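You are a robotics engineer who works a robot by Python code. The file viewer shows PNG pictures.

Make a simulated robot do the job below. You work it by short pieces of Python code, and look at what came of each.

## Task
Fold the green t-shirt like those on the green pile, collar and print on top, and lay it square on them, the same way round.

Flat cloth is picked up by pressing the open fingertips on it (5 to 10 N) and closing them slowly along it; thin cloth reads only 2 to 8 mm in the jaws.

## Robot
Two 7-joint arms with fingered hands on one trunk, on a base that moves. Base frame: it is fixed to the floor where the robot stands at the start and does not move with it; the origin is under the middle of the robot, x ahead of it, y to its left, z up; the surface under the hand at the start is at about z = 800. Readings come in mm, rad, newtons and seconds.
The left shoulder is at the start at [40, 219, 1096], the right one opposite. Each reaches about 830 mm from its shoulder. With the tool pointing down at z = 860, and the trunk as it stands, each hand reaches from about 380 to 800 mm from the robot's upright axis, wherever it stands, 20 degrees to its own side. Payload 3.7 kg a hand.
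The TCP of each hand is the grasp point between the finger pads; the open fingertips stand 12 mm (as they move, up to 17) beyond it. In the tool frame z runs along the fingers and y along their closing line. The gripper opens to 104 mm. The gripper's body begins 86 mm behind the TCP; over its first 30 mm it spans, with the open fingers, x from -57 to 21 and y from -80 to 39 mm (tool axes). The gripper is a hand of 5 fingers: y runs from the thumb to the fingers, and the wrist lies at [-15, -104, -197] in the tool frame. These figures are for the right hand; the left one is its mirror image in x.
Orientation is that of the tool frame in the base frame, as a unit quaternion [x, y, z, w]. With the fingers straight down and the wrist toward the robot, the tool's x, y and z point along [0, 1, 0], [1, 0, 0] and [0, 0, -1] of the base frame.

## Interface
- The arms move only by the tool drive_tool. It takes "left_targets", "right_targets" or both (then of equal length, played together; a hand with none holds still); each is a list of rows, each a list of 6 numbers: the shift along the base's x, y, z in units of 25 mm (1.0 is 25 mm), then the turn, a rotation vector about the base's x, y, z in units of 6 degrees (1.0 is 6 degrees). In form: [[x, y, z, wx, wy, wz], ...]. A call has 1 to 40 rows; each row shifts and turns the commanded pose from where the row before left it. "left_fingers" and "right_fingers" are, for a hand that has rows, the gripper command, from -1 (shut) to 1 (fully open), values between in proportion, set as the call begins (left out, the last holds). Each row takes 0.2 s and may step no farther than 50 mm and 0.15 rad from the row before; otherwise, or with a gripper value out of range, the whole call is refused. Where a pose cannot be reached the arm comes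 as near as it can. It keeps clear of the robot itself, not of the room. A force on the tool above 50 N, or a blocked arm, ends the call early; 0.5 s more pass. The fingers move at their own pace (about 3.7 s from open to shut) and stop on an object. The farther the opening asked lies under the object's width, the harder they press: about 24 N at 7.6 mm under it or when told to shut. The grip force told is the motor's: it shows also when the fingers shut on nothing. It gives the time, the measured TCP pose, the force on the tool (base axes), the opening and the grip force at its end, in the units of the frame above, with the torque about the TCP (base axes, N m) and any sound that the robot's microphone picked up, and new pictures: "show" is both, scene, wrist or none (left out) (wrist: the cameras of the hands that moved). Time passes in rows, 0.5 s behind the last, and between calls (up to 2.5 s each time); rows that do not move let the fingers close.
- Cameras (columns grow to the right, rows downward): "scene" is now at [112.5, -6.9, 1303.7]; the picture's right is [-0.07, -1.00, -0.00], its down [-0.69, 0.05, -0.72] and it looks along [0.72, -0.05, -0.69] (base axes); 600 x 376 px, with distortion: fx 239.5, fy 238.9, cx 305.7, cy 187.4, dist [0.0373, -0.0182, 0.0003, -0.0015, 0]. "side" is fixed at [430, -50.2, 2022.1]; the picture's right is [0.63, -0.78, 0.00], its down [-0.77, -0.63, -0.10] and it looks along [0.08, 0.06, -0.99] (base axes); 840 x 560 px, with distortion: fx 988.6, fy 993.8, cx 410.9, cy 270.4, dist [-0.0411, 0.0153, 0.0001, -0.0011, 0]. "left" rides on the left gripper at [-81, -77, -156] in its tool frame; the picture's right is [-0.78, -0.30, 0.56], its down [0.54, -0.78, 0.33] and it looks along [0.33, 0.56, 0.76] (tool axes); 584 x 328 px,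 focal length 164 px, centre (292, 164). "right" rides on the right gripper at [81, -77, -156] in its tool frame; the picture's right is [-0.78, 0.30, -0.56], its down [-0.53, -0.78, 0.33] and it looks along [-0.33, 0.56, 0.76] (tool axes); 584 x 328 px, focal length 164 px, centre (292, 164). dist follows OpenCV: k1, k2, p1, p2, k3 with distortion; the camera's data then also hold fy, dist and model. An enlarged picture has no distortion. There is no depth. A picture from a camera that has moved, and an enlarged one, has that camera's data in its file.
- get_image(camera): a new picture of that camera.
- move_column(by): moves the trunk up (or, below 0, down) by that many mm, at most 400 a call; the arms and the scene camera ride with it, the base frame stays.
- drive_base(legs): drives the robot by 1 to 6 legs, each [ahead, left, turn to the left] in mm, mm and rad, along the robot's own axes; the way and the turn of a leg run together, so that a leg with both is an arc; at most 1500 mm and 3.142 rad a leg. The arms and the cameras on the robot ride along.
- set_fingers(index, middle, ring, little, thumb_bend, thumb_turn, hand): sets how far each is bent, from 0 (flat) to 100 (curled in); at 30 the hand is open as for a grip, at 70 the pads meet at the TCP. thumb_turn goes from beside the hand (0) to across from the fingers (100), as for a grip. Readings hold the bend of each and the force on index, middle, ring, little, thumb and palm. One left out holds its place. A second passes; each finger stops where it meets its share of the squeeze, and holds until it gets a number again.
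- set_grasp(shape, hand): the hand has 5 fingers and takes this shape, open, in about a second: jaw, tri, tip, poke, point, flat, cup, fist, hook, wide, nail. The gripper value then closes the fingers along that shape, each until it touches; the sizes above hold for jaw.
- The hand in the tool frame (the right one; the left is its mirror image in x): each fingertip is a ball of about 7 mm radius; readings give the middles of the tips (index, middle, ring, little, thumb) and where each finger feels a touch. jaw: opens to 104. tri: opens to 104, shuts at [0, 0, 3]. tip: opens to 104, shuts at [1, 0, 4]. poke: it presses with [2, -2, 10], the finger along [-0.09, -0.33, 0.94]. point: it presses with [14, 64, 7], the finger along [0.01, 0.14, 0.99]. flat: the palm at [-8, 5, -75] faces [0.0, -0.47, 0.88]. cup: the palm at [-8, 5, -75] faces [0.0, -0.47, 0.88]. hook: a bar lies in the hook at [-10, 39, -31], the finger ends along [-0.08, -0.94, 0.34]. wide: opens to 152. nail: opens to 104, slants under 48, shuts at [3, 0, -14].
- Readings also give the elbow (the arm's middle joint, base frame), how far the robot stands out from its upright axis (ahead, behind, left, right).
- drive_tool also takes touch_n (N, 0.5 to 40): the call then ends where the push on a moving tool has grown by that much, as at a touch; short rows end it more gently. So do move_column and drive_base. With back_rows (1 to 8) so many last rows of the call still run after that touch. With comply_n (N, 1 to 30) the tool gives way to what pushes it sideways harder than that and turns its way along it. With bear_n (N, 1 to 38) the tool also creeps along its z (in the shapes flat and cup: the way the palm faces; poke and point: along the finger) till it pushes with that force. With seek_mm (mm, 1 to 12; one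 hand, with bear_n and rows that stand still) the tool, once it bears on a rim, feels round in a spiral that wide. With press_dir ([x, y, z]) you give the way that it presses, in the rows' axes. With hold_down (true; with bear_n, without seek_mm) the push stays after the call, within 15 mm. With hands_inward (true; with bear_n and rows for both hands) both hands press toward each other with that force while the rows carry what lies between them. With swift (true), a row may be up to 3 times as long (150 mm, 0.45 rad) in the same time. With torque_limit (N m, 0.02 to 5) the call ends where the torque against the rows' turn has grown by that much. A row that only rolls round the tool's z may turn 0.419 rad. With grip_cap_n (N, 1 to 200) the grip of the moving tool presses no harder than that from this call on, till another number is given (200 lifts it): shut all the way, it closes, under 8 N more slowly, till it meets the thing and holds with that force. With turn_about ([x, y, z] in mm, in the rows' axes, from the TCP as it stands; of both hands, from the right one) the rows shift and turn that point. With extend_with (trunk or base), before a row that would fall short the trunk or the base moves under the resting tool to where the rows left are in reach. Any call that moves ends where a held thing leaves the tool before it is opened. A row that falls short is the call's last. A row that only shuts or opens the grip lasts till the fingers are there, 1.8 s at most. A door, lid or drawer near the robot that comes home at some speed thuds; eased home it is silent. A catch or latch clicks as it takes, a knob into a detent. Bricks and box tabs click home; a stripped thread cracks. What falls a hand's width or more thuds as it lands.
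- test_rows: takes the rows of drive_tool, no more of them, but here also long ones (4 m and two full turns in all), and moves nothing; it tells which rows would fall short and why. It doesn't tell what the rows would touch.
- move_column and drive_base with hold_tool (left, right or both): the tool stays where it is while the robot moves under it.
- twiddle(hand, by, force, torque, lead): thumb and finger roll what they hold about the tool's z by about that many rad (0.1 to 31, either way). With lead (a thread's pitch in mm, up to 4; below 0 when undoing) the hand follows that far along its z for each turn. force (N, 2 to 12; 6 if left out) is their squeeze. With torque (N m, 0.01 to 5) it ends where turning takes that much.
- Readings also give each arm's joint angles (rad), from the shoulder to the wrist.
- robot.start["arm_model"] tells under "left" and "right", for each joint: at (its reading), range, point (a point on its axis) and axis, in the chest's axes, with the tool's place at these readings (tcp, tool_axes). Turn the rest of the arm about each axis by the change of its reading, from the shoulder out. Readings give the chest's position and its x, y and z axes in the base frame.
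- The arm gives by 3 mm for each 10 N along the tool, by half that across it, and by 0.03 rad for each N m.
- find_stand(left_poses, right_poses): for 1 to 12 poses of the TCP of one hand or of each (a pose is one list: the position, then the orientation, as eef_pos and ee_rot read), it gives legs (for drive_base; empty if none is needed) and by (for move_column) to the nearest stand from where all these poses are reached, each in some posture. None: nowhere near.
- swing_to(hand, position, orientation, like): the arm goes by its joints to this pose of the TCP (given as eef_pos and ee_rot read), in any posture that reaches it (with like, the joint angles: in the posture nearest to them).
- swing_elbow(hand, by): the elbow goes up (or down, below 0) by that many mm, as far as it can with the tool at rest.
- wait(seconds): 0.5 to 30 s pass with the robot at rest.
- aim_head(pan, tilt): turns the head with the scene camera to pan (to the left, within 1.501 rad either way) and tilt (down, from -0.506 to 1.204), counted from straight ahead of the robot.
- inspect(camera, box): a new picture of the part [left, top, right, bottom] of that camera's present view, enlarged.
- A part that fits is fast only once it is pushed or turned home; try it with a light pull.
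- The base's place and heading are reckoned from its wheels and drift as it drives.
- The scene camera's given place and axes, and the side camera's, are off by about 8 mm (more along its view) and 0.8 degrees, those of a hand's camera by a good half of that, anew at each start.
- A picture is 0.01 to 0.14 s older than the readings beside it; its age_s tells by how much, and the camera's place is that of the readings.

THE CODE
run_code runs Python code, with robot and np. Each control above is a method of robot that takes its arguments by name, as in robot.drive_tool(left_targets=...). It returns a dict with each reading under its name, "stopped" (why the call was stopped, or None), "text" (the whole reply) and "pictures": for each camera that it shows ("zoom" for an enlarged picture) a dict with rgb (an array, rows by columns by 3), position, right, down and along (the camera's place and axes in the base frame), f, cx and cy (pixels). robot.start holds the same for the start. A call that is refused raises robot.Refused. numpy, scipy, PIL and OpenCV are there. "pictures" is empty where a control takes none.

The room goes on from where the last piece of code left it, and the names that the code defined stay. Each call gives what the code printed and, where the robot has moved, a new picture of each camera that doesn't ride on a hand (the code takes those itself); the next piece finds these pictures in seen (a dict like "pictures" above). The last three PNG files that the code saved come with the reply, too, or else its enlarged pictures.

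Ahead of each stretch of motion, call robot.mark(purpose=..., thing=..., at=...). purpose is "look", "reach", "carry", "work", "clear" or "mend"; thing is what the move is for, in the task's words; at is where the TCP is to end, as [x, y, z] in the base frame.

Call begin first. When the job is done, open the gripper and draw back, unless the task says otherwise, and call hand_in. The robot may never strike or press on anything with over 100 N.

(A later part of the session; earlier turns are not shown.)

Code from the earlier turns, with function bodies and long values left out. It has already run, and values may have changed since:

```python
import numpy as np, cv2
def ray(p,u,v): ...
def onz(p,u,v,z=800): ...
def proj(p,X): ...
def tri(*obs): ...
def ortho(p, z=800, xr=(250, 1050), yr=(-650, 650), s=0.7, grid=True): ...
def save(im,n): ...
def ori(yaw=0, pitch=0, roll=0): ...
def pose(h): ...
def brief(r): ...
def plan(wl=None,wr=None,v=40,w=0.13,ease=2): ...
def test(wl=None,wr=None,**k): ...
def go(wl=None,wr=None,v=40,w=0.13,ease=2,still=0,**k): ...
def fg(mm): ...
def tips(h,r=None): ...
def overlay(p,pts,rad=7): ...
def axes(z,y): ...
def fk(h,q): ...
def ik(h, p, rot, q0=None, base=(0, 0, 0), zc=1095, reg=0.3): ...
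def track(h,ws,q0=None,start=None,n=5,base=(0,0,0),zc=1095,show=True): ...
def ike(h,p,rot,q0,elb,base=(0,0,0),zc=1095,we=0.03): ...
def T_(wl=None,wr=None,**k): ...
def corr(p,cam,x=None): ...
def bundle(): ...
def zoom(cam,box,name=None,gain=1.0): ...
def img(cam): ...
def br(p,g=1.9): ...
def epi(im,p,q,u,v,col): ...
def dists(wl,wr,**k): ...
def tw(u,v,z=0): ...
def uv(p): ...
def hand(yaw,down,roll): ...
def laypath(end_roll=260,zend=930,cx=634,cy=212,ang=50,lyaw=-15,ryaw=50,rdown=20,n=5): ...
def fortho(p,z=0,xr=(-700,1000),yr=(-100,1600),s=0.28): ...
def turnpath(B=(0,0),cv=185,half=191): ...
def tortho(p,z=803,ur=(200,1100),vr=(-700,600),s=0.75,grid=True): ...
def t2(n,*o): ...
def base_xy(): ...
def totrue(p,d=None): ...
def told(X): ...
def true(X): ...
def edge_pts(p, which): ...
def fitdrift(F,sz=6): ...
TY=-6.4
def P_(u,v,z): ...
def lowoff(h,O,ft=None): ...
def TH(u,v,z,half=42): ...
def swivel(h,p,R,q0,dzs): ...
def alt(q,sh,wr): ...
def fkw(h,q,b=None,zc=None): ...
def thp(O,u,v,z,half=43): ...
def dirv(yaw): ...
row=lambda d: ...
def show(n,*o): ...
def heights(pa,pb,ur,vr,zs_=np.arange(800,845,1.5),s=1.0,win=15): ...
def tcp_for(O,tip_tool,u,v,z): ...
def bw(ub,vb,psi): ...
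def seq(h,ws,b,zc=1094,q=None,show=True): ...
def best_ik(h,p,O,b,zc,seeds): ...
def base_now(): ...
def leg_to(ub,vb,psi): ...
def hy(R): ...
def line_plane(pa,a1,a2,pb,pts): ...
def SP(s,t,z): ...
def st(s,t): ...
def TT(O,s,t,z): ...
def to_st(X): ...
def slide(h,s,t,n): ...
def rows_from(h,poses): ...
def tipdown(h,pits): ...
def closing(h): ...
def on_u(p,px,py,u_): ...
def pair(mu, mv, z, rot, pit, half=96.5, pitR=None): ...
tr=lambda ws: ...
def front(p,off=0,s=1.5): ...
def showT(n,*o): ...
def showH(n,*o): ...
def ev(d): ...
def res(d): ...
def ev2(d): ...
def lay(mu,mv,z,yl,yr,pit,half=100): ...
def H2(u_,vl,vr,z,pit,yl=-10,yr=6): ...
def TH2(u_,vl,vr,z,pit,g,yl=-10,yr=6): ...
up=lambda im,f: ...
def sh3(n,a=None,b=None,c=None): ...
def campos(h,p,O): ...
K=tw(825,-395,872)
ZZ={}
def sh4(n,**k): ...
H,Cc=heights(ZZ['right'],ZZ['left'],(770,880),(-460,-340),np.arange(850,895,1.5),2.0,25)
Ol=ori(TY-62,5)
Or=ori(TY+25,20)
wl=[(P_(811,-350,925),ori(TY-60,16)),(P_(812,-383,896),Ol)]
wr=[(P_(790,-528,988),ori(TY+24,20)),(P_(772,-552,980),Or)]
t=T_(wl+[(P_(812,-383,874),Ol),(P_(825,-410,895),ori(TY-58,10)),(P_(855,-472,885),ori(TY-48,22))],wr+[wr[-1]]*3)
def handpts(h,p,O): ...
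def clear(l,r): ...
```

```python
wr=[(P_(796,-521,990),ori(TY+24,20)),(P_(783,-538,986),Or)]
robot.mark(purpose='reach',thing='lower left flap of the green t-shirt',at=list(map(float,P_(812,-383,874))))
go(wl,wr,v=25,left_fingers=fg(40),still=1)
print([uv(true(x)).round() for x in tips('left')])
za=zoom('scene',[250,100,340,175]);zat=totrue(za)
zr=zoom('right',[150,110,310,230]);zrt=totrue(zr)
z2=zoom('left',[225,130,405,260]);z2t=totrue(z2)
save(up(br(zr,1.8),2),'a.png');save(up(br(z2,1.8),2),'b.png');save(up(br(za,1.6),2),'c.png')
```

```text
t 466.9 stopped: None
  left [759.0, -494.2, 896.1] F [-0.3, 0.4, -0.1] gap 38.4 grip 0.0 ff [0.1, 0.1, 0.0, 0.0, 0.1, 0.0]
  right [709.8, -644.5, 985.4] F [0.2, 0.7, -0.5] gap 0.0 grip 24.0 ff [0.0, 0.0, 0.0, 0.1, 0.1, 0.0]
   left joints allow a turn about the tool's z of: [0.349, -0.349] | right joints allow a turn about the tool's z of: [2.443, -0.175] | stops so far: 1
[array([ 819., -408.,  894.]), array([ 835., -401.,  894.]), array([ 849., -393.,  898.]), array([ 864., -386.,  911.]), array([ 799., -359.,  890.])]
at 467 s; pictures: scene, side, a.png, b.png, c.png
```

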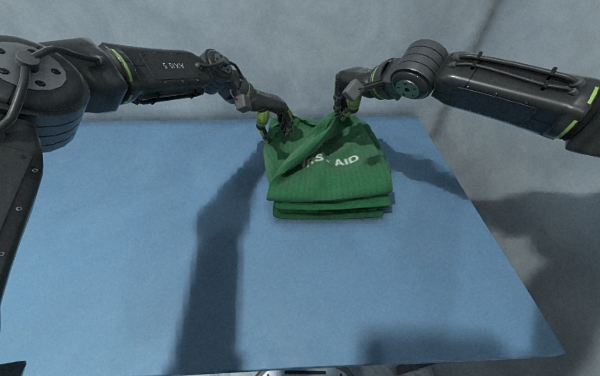

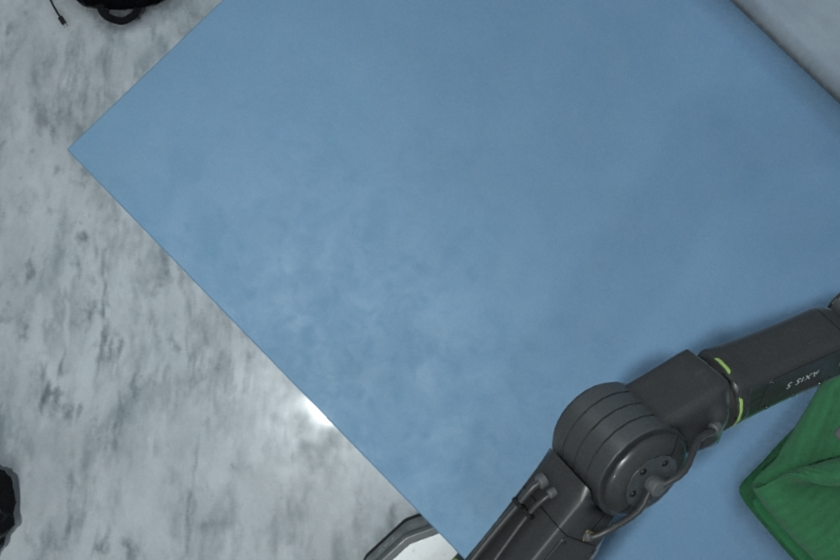

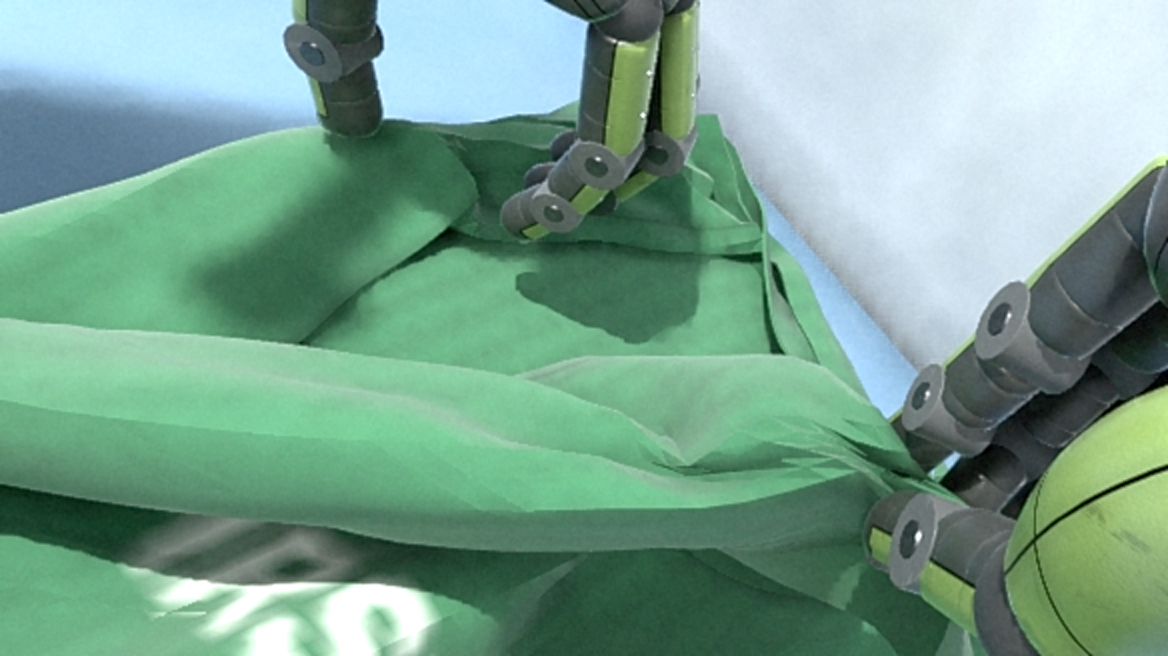

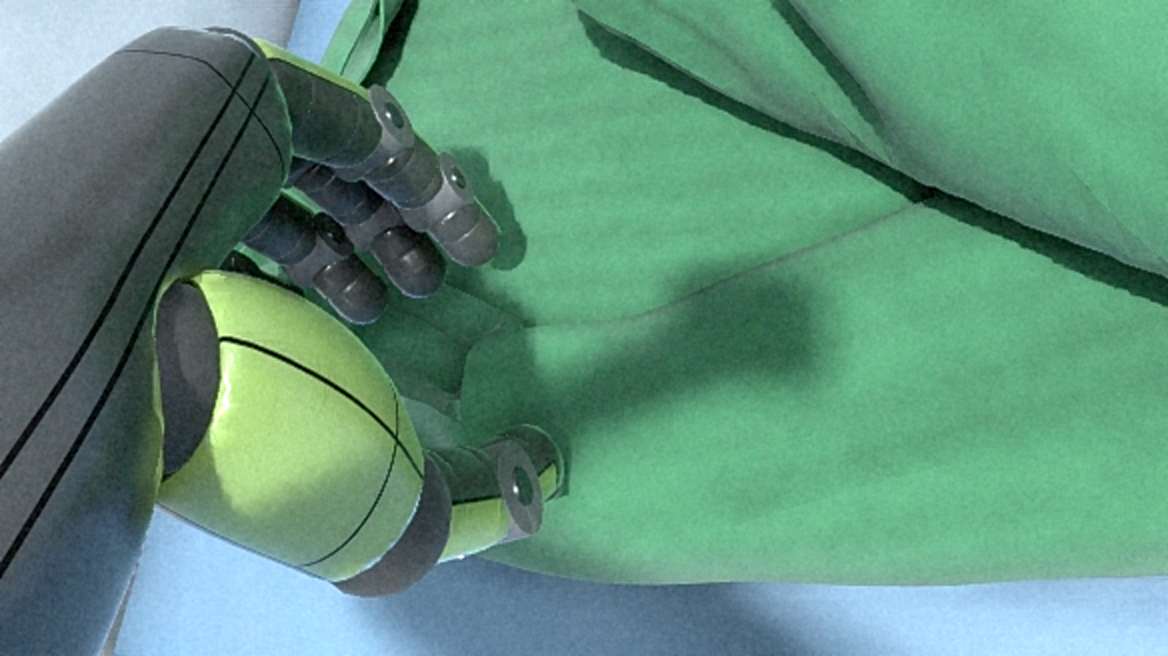

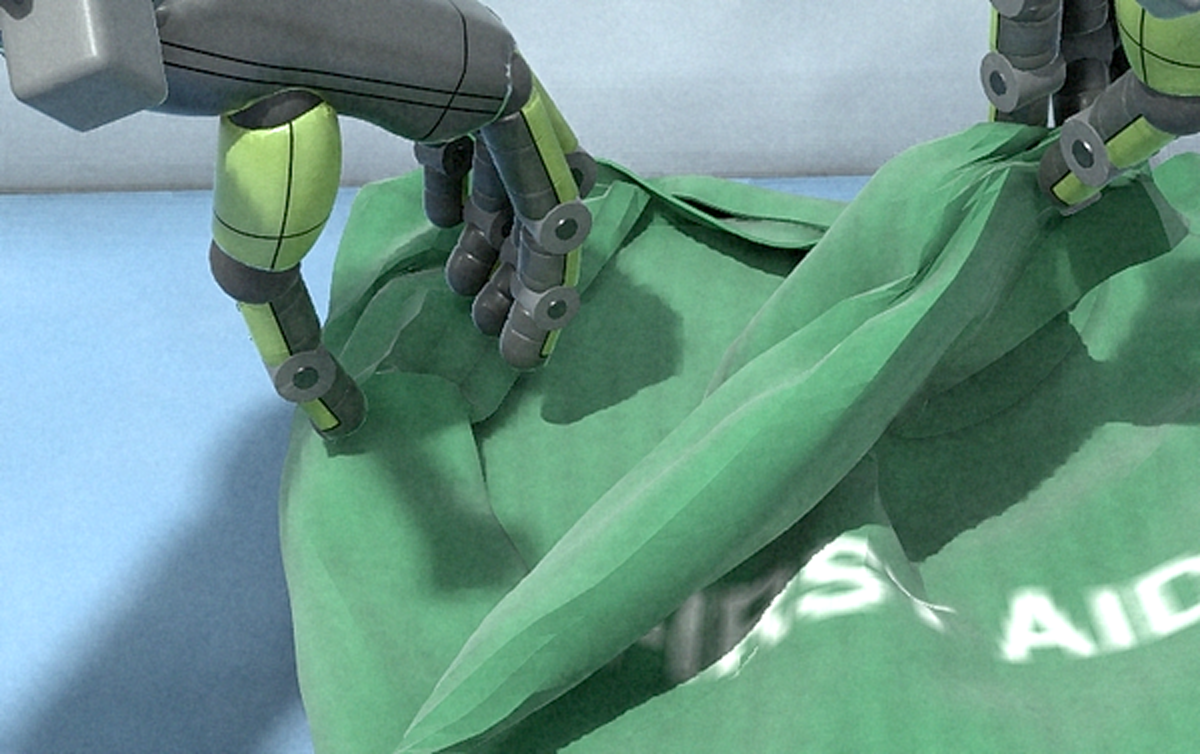

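```python
go([(P_(809,-386,873),Ol)],None,v=10,touch_n=4)
print([uv(true(x)).round() for x in tips('left')])
r=robot.drive_tool(left_targets=[[0]*6]*9,left_fingers=-1);brief(r);print(r['left_fingertips'])
robot.mark(purpose='work',thing='lower left flap of the green t-shirt, folded inward',at=list(map(float,P_(855,-472,880))))
go([(P_(820,-405,895),ori(TY-59,9))],None,v=10,still=1)
za=zoom('scene',[250,100,340,175]);zat=totrue(za)
zr=zoom('right',[150,110,310,230]);zrt=totrue(zr)
z2=zoom('left',[225,130,425,280]);z2t=totrue(z2)
save(up(br(zr,1.8),2),'a.png');save(up(br(z2,1.8),2),'b.png');save(up(br(za,1.6),2),'c.png')
```

```text
t 468.4 stopped: None
  left [755.2, -497.1, 872.9] F [-0.2, 0.1, 0.8] gap 38.4 grip 0.0 ff [0.0, 0.0, 0.0, 0.0, 0.0, 0.0]
  right [709.9, -644.4, 985.2] F [0.4, 0.2, -0.8] gap 0.0 grip 24.4 ff [0.0, 0.0, 0.1, 0.0, 0.0, 0.0]
   left joints allow a turn about the tool's z of: [0.349, -0.349] | stops so far: 1
[array([ 816., -413.,  871.]), array([ 831., -404.,  871.]), array([ 846., -397.,  874.]), array([ 861., -390.,  888.]), array([ 795., -362.,  867.])]
t 472.3 stopped: None
  left [755.3, -496.2, 873.7] F [-1.1, 2.9, 3.1] gap 0.0 grip 24.3 ff [0.0, 0.0, 0.1, 0.1, 0.0, 0.0]
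  right [709.7, -644.1, 985.5] F [0.6, 0.3, -0.7] gap 0.0 grip 24.0 ff [0.0, 0.0, 0.1, 0.1, 0.0, 0.1]
   left joints allow a turn about the tool's z of: [0.349, -0.349] | stops so far: 1
[[-5.3, -0.9, 2.6], [9.2, 2.5, 3.3], [27.9, -0.5, 1.6], [42.3, 1.5, -12.0], [1.7, -12.6, 2.0]]
t 474.0 stopped: None
  left [763.7, -519.3, 894.2] F [-0.4, 0.7, 0.3] gap 0.0 grip 23.6 ff [0.0, 0.0, 0.0, 0.0, 0.0, 0.1]
  right [709.9, -644.6, 985.4] F [0.5, 0.3, -0.4] gap 0.0 grip 24.3 ff [0.0, 0.0, 0.1, 0.0, 0.1, 0.1]
   left joints allow a turn about the tool's z of: [0.349, -0.349] | stops so far: 1
at 474 s; pictures: scene, side, a.png, b.png, c.png
```

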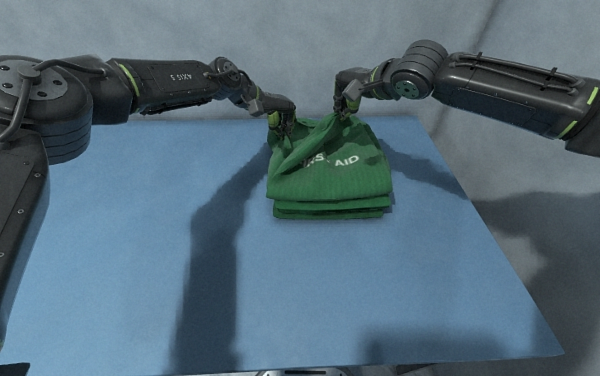

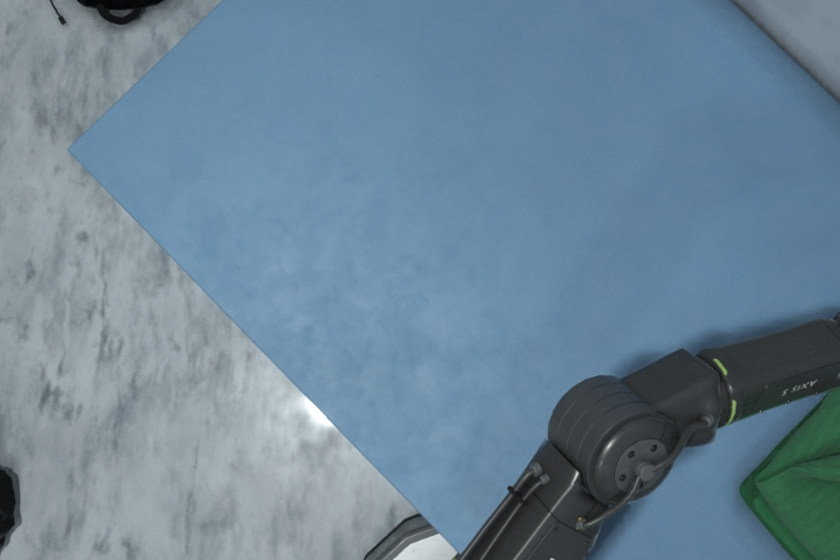

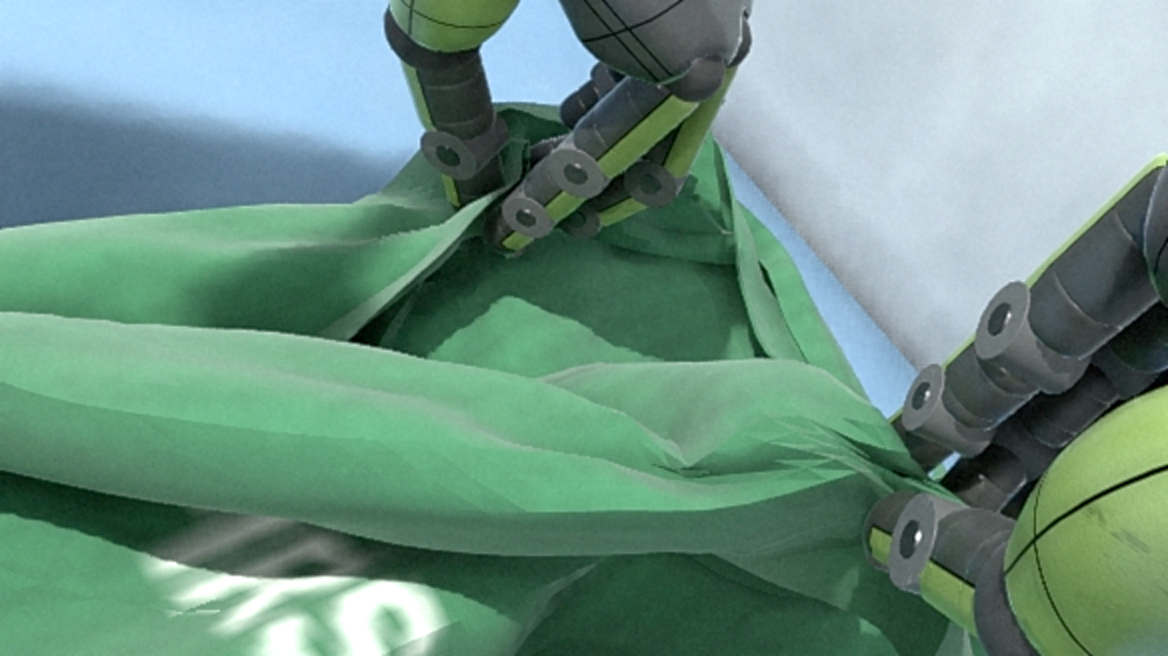

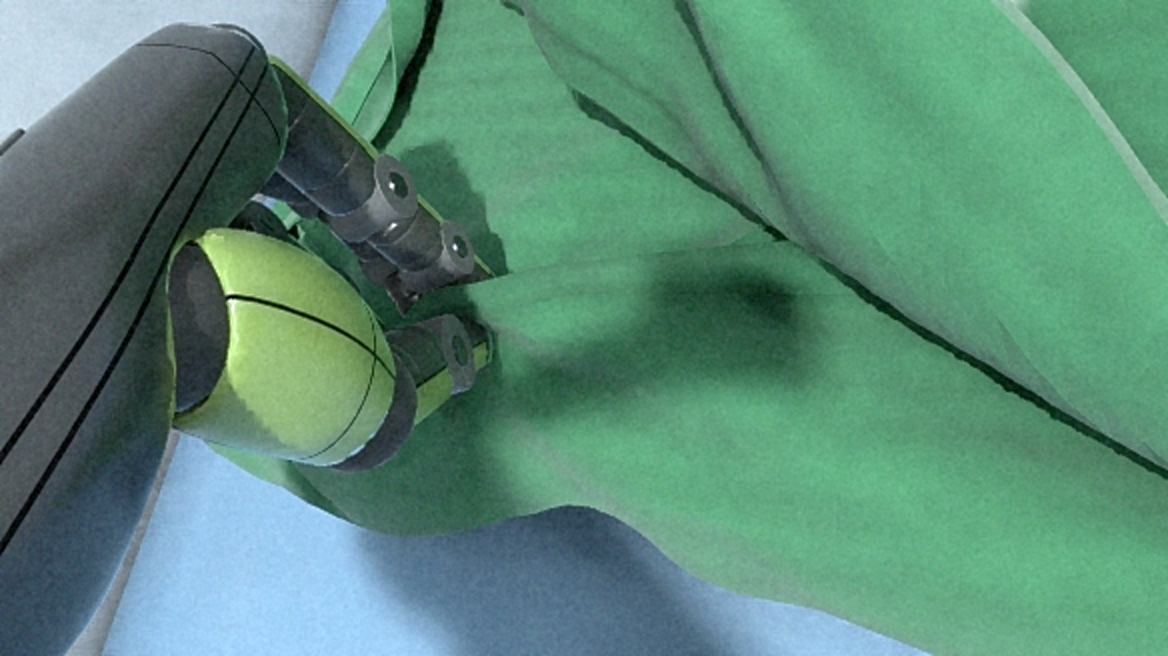

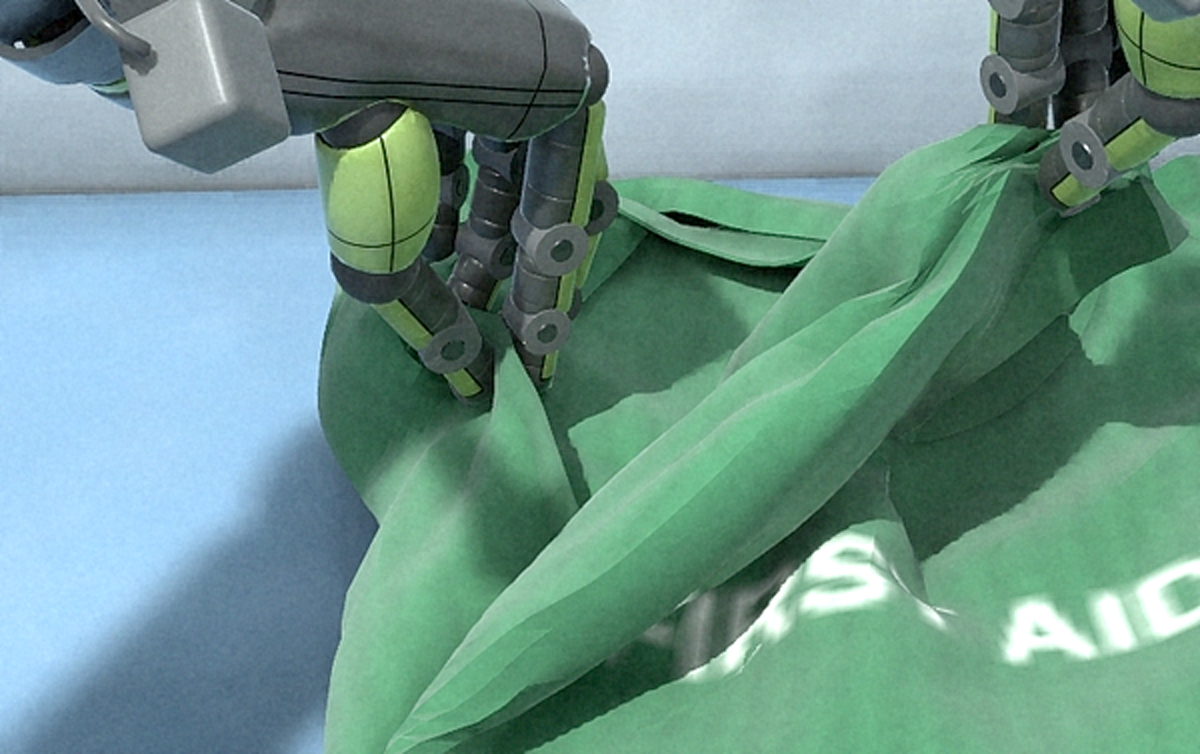

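```python
go([(P_(846,-440,886),ori(TY-52,15))],None,v=10,still=1)
za=zoom('scene',[245,100,365,225]);zat=totrue(za)
zs=zoom('side',[700,330,840,560])
z2=zoom('left',[225,130,475,328]);z2t=totrue(z2)
save(np.hstack([tortho(p,865,(570,970),(-520,-310),2.2) for p in (zat,zs,z2t)]),'a.png')
save(up(br(z2,1.8),2),'b.png');save(up(br(za,1.6),2),'c.png')
```

```text
t 475.8 stopped: None
  left [784.2, -555.8, 885.6] F [-1.1, 0.9, 0.4] gap 0.0 grip 24.3 ff [0.0, 0.0, 0.0, 0.0, 0.0, 0.0]
  right [709.8, -644.7, 985.0] F [0.4, 0.4, -0.5] gap 0.0 grip 23.8 ff [0.1, 0.0, 0.1, 0.0, 0.1, 0.0]
   left joints allow a turn about the tool's z of: [0.349, -0.349] | stops so far: 1
at 476 s; pictures: scene, side, a.png, b.png, c.png
```

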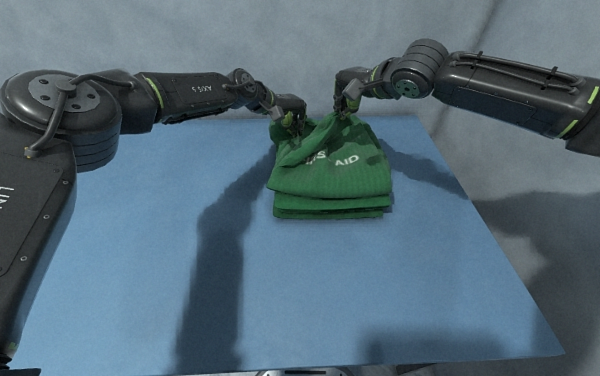

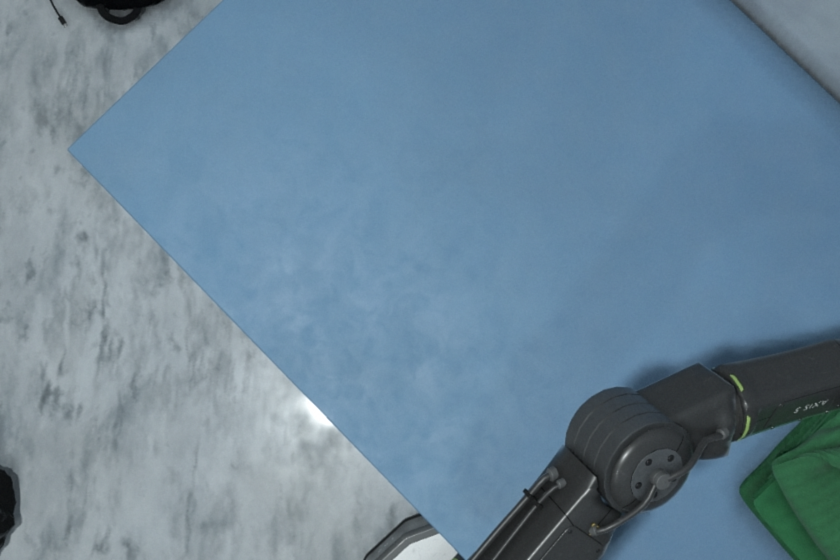

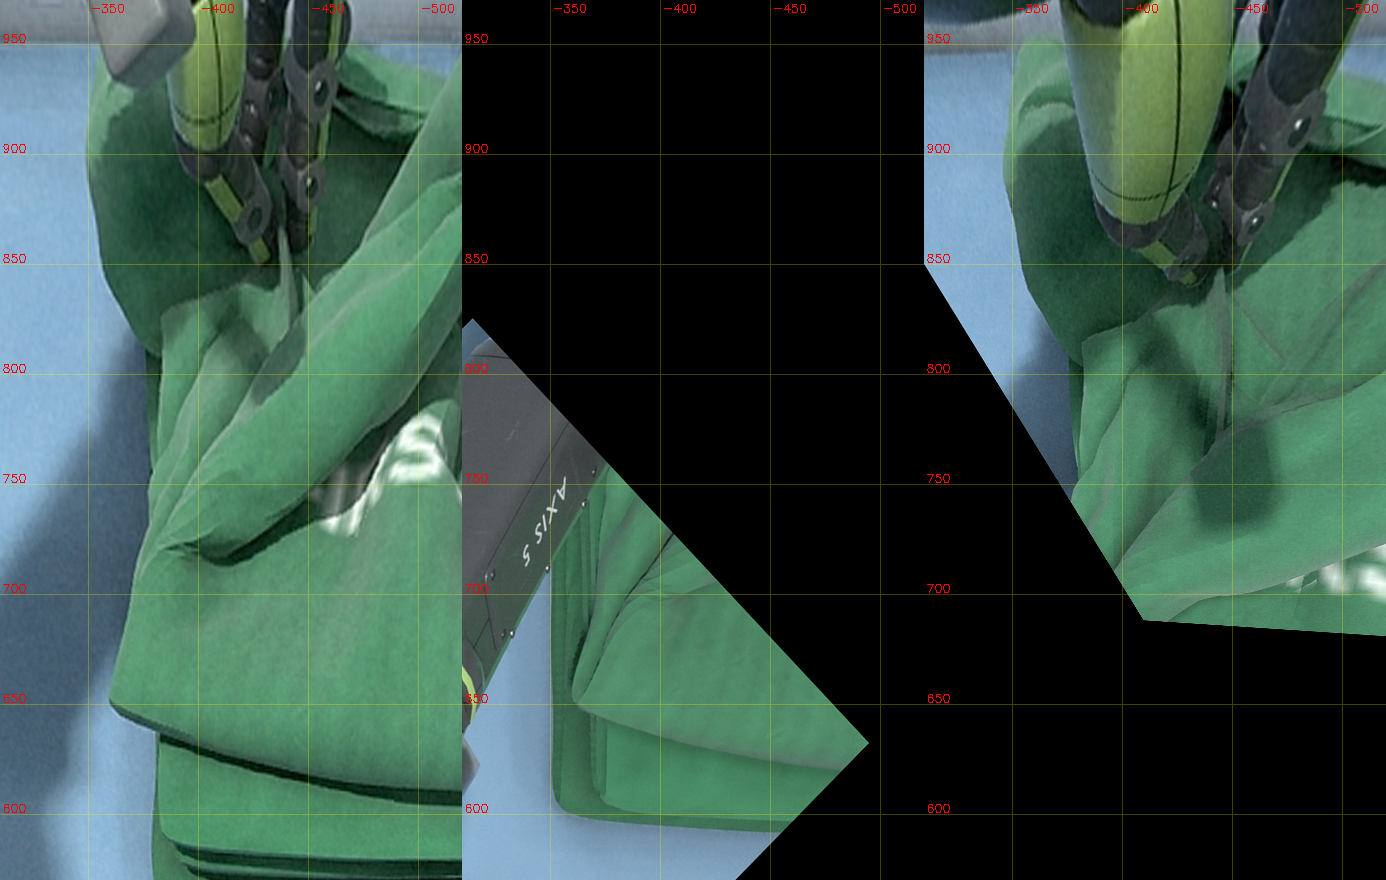

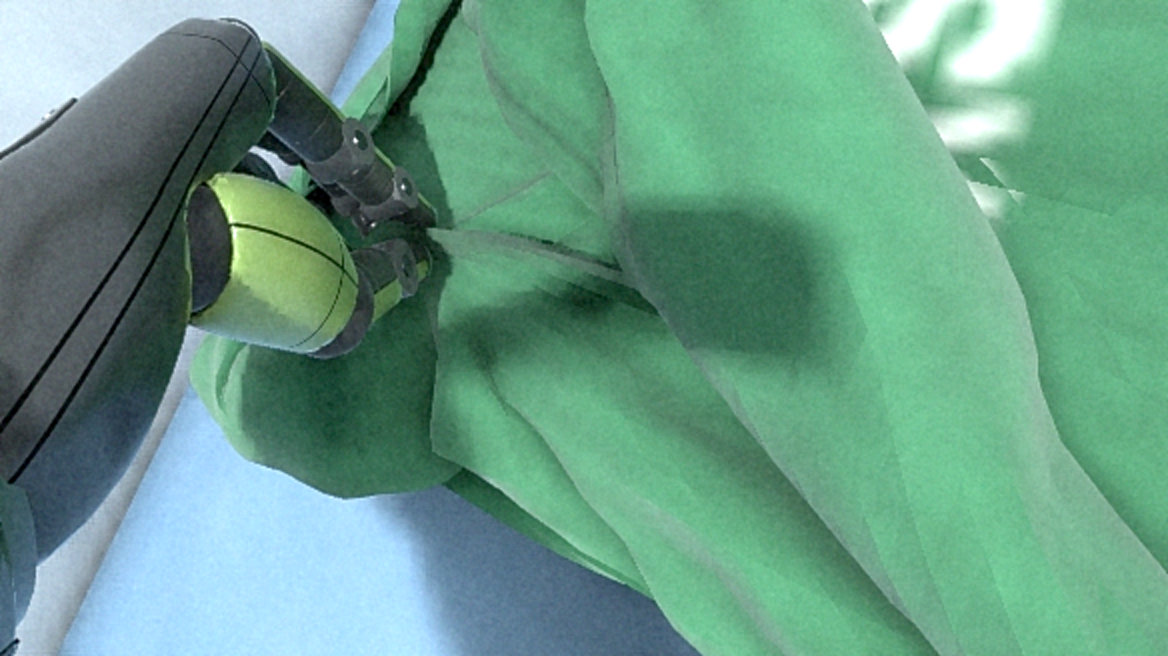

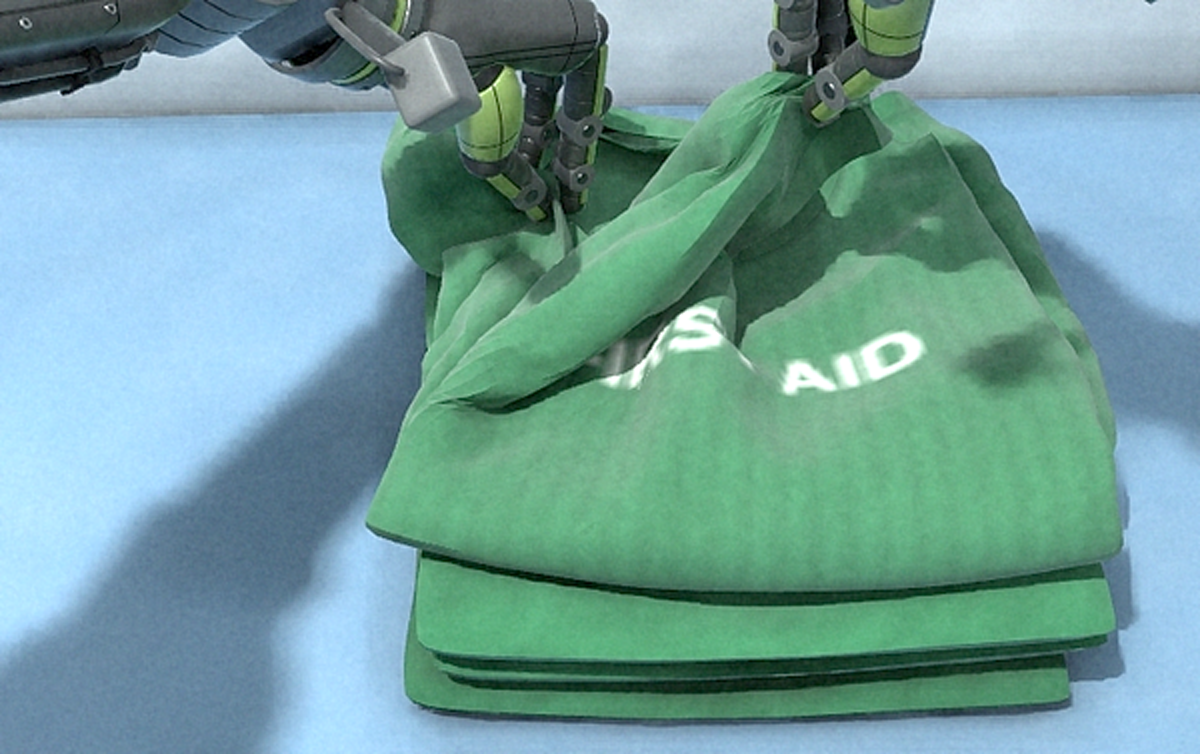

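```python
zr=zoom('right',[170,120,310,220]);zrt=totrue(zr)
z2=zoom('left',[245,135,355,235]);z2t=totrue(z2)
za=zoom('scene',[262,105,322,155]);zat=totrue(za)
save(up(br(zr,2.2),2),'a.png');save(up(br(z2,2.2),2),'b.png');save(up(br(za,2.2),2),'c.png')
```

```text
at 476 s; pictures: a.png, b.png, c.png
```

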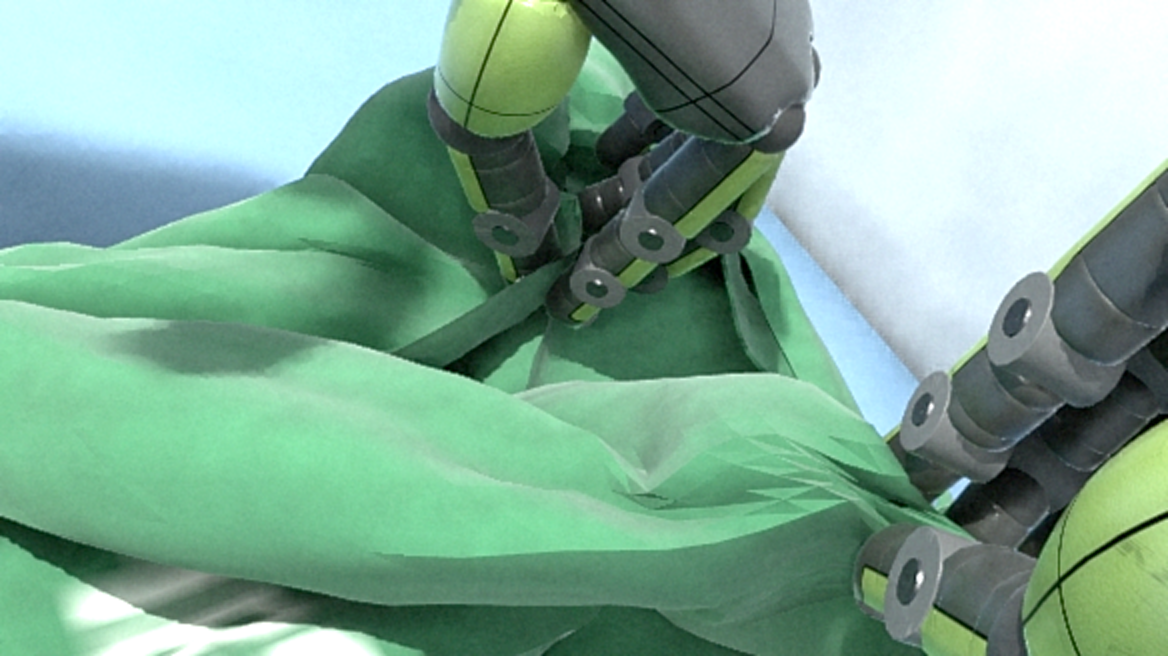

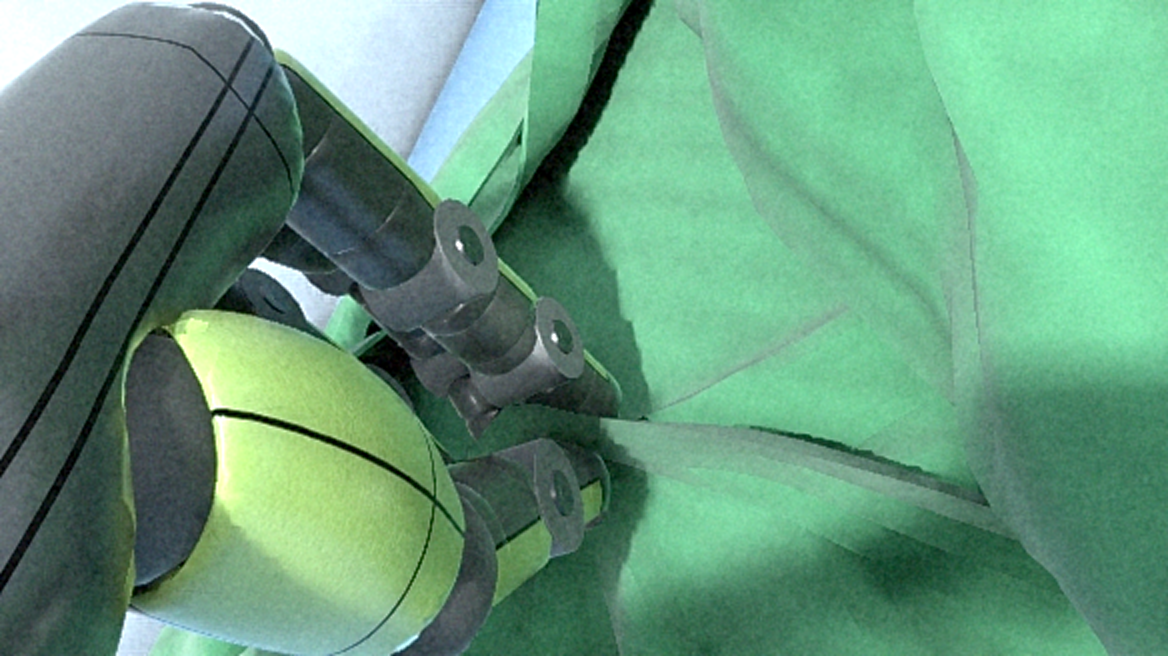

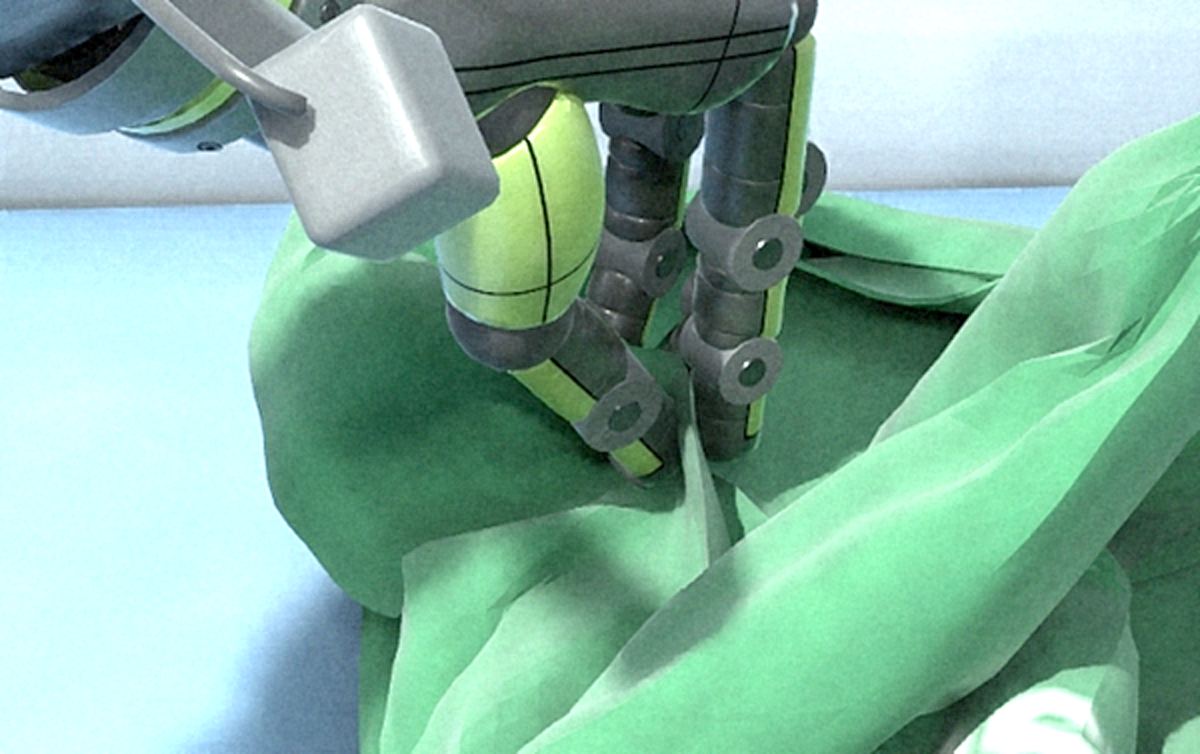

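```python
go([(P_(834,-452,886),ori(TY-54,13)),(P_(820,-458,877),ori(TY-56,11))],None,v=10,still=1)
za=zoom('scene',[245,100,365,225]);zat=totrue(za)
z2=zoom('left',[205,130,455,328]);z2t=totrue(z2)
save(np.hstack([tortho(p,865,(570,970),(-520,-310),2.2) for p in (zat,z2t)]),'a.png')
save(up(br(z2,1.8),2),'b.png');save(up(br(za,1.6),2),'c.png')
```

```text
t 477.9 stopped: None
  left [757.0, -569.9, 878.1] F [0.6, 0.5, 1.7] gap 0.0 grip 23.6 ff [0.0, 0.1, 0.0, 0.0, 0.0, 0.0]
  right [709.8, -644.8, 985.3] F [0.5, 0.6, -0.5] gap 0.0 grip 23.7 ff [0.0, 0.0, 0.1, 0.0, 0.0, 0.0]
   left joints allow a turn about the tool's z of: [0.349, -0.349] | stops so far: 1
at 478 s; pictures: scene, side, a.png, b.png, c.png
```

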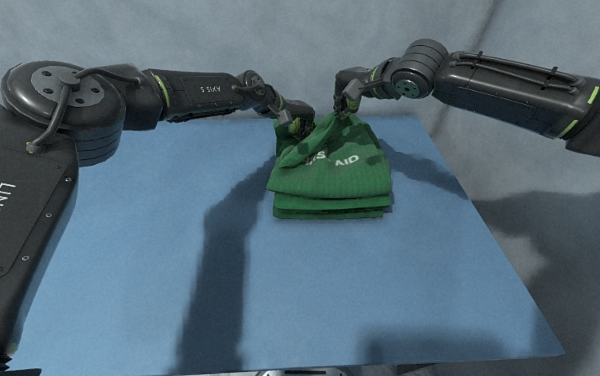

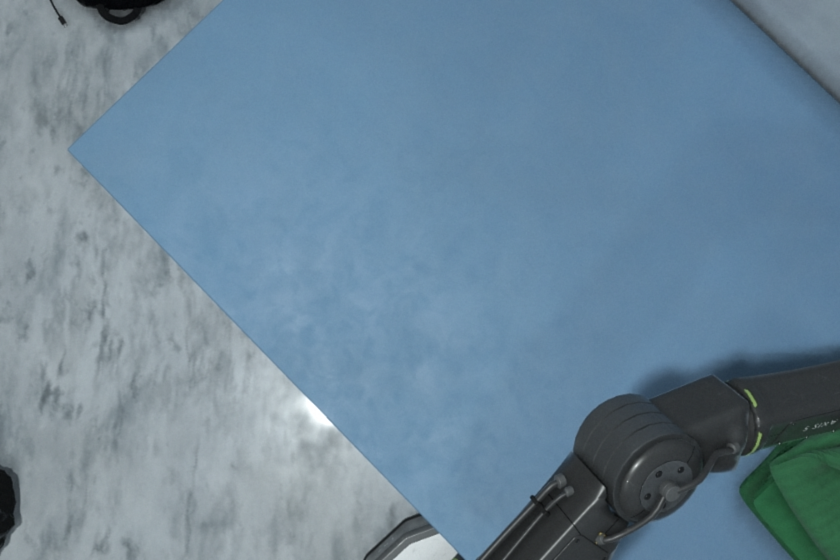

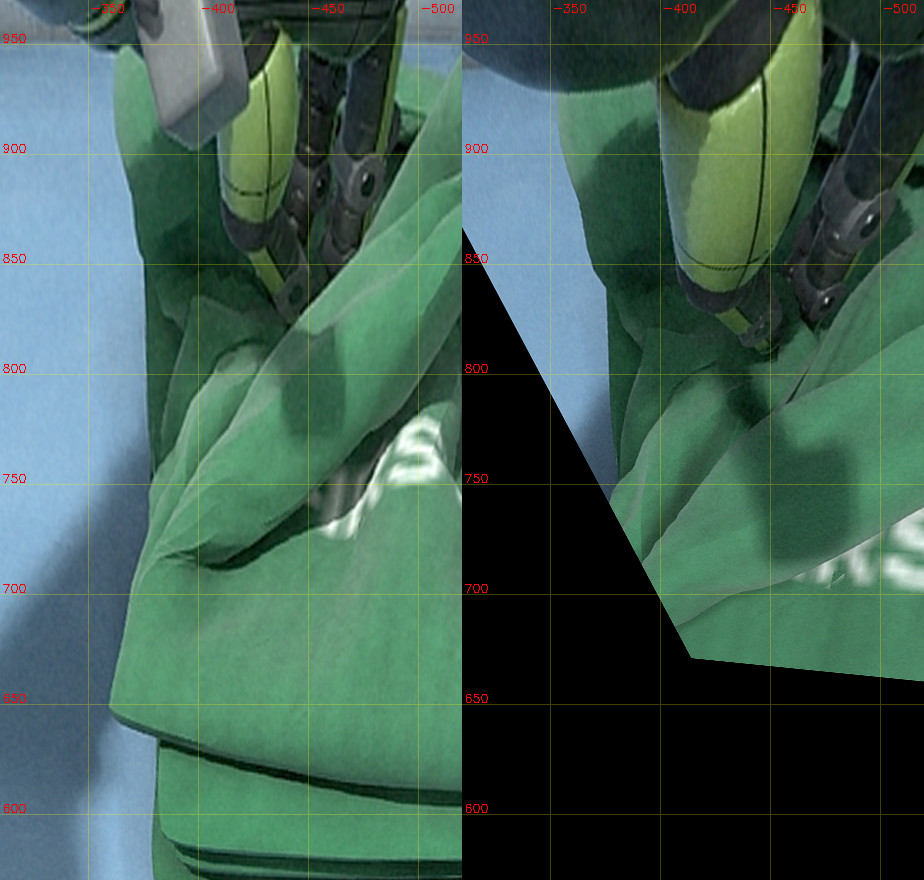

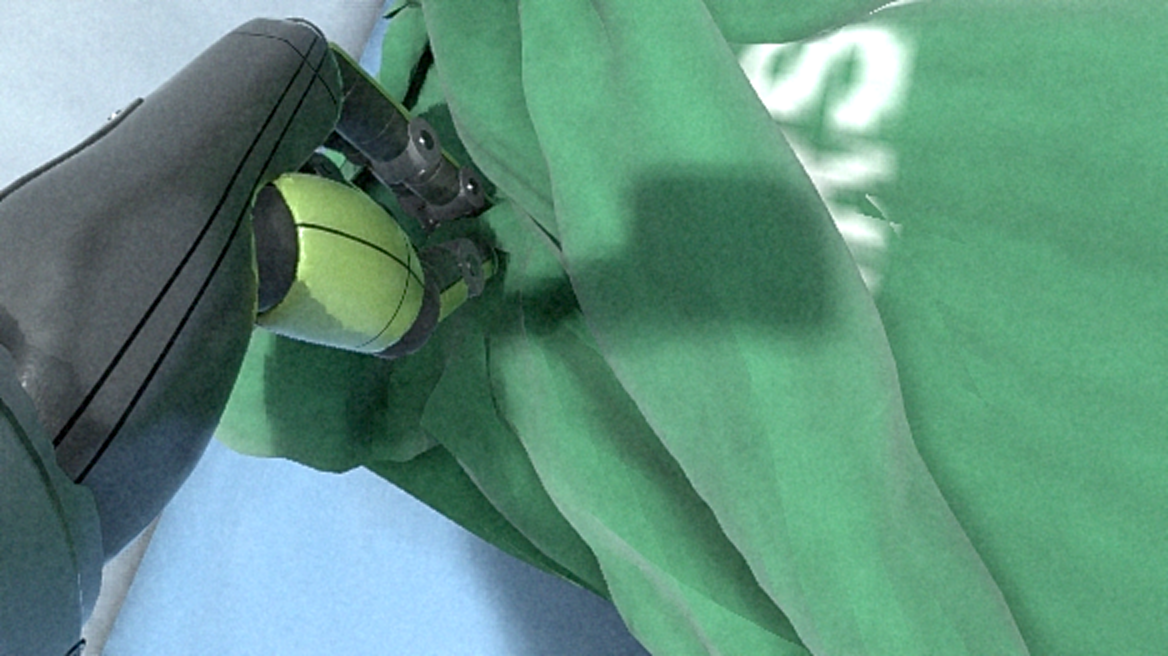

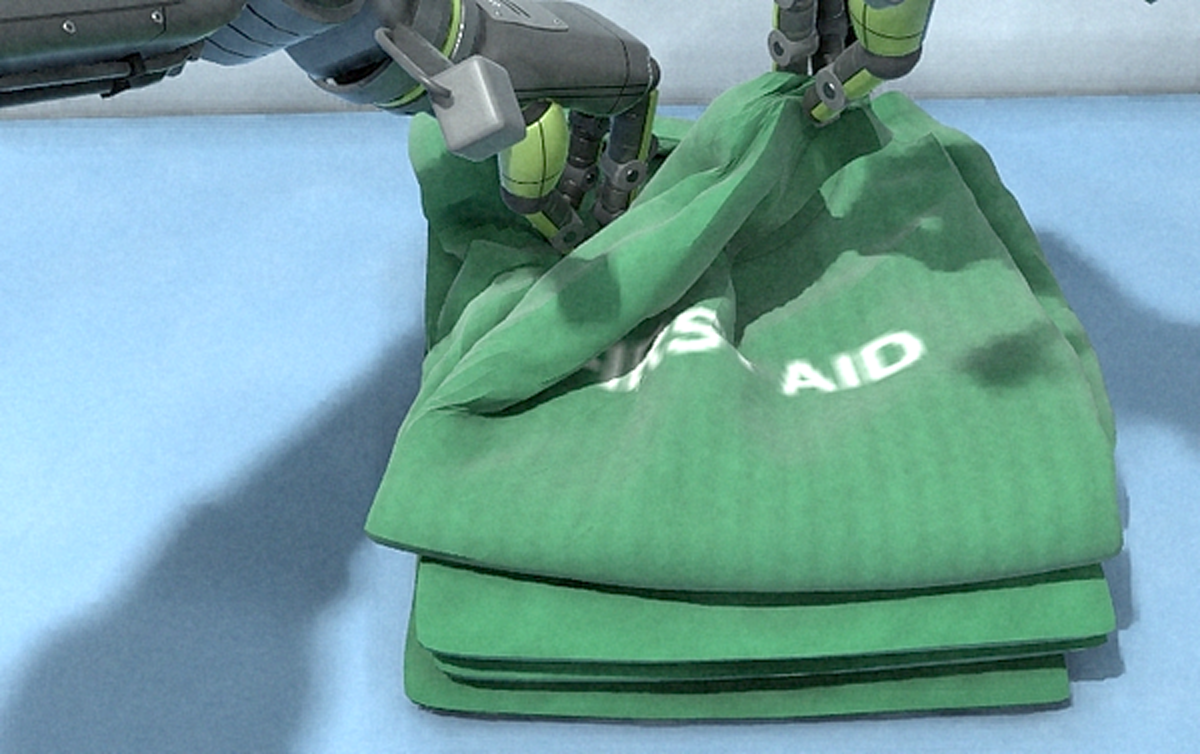

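```python
robot.mark(purpose='clear',thing='lower left flap of the green t-shirt',at=list(map(float,P_(815,-400,935))))
r=robot.drive_tool(left_targets=[[0]*6]*2+[row([0,0,2])]*3,left_fingers=fg(24));brief(r)
go([(P_(824,-448,905),ori(TY-56,13)),(P_(815,-395,935),ori(TY-56,20))],None,v=20,still=1)
za=zoom('scene',[255,105,335,175]);zat=totrue(za)
zr=zoom('right',[170,120,310,220]);zrt=totrue(zr)
z2=zoom('left',[225,130,425,280]);z2t=totrue(z2)
save(up(br(zr,1.8),2),'a.png');save(up(br(z2,1.8),2),'b.png');save(up(br(za,1.8),2),'c.png')
```

```text
t 480.1 stopped: None
  left [756.9, -569.6, 882.4] F [-0.5, 0.6, 0.2] gap 24.6 grip 0.0 ff [0.0, 0.1, 0.0, 0.0, 0.0, 0.0]
  right [709.8, -644.6, 985.3] F [0.3, 0.5, -0.4] gap 0.0 grip 23.7 ff [0.0, 0.1, 0.0, 0.0, 0.0, 0.0]
   left joints allow a turn about the tool's z of: [0.349, -0.349] | stops so far: 1
t 482.0 stopped: None
  left [760.3, -507.1, 935.6] F [-0.7, 0.4, 0.4] gap 22.8 grip 0.1 ff [0.0, 0.1, 0.1, 0.1, 0.0, 0.0]
  right [709.9, -644.2, 985.3] F [0.4, 0.3, -0.5] gap 0.0 grip 24.0 ff [0.0, 0.0, 0.0, 0.1, 0.0, 0.0]
   left joints allow a turn about the tool's z of: [0.698, -0.349] | stops so far: 1
at 482 s; pictures: scene, side, a.png, b.png, c.png
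```

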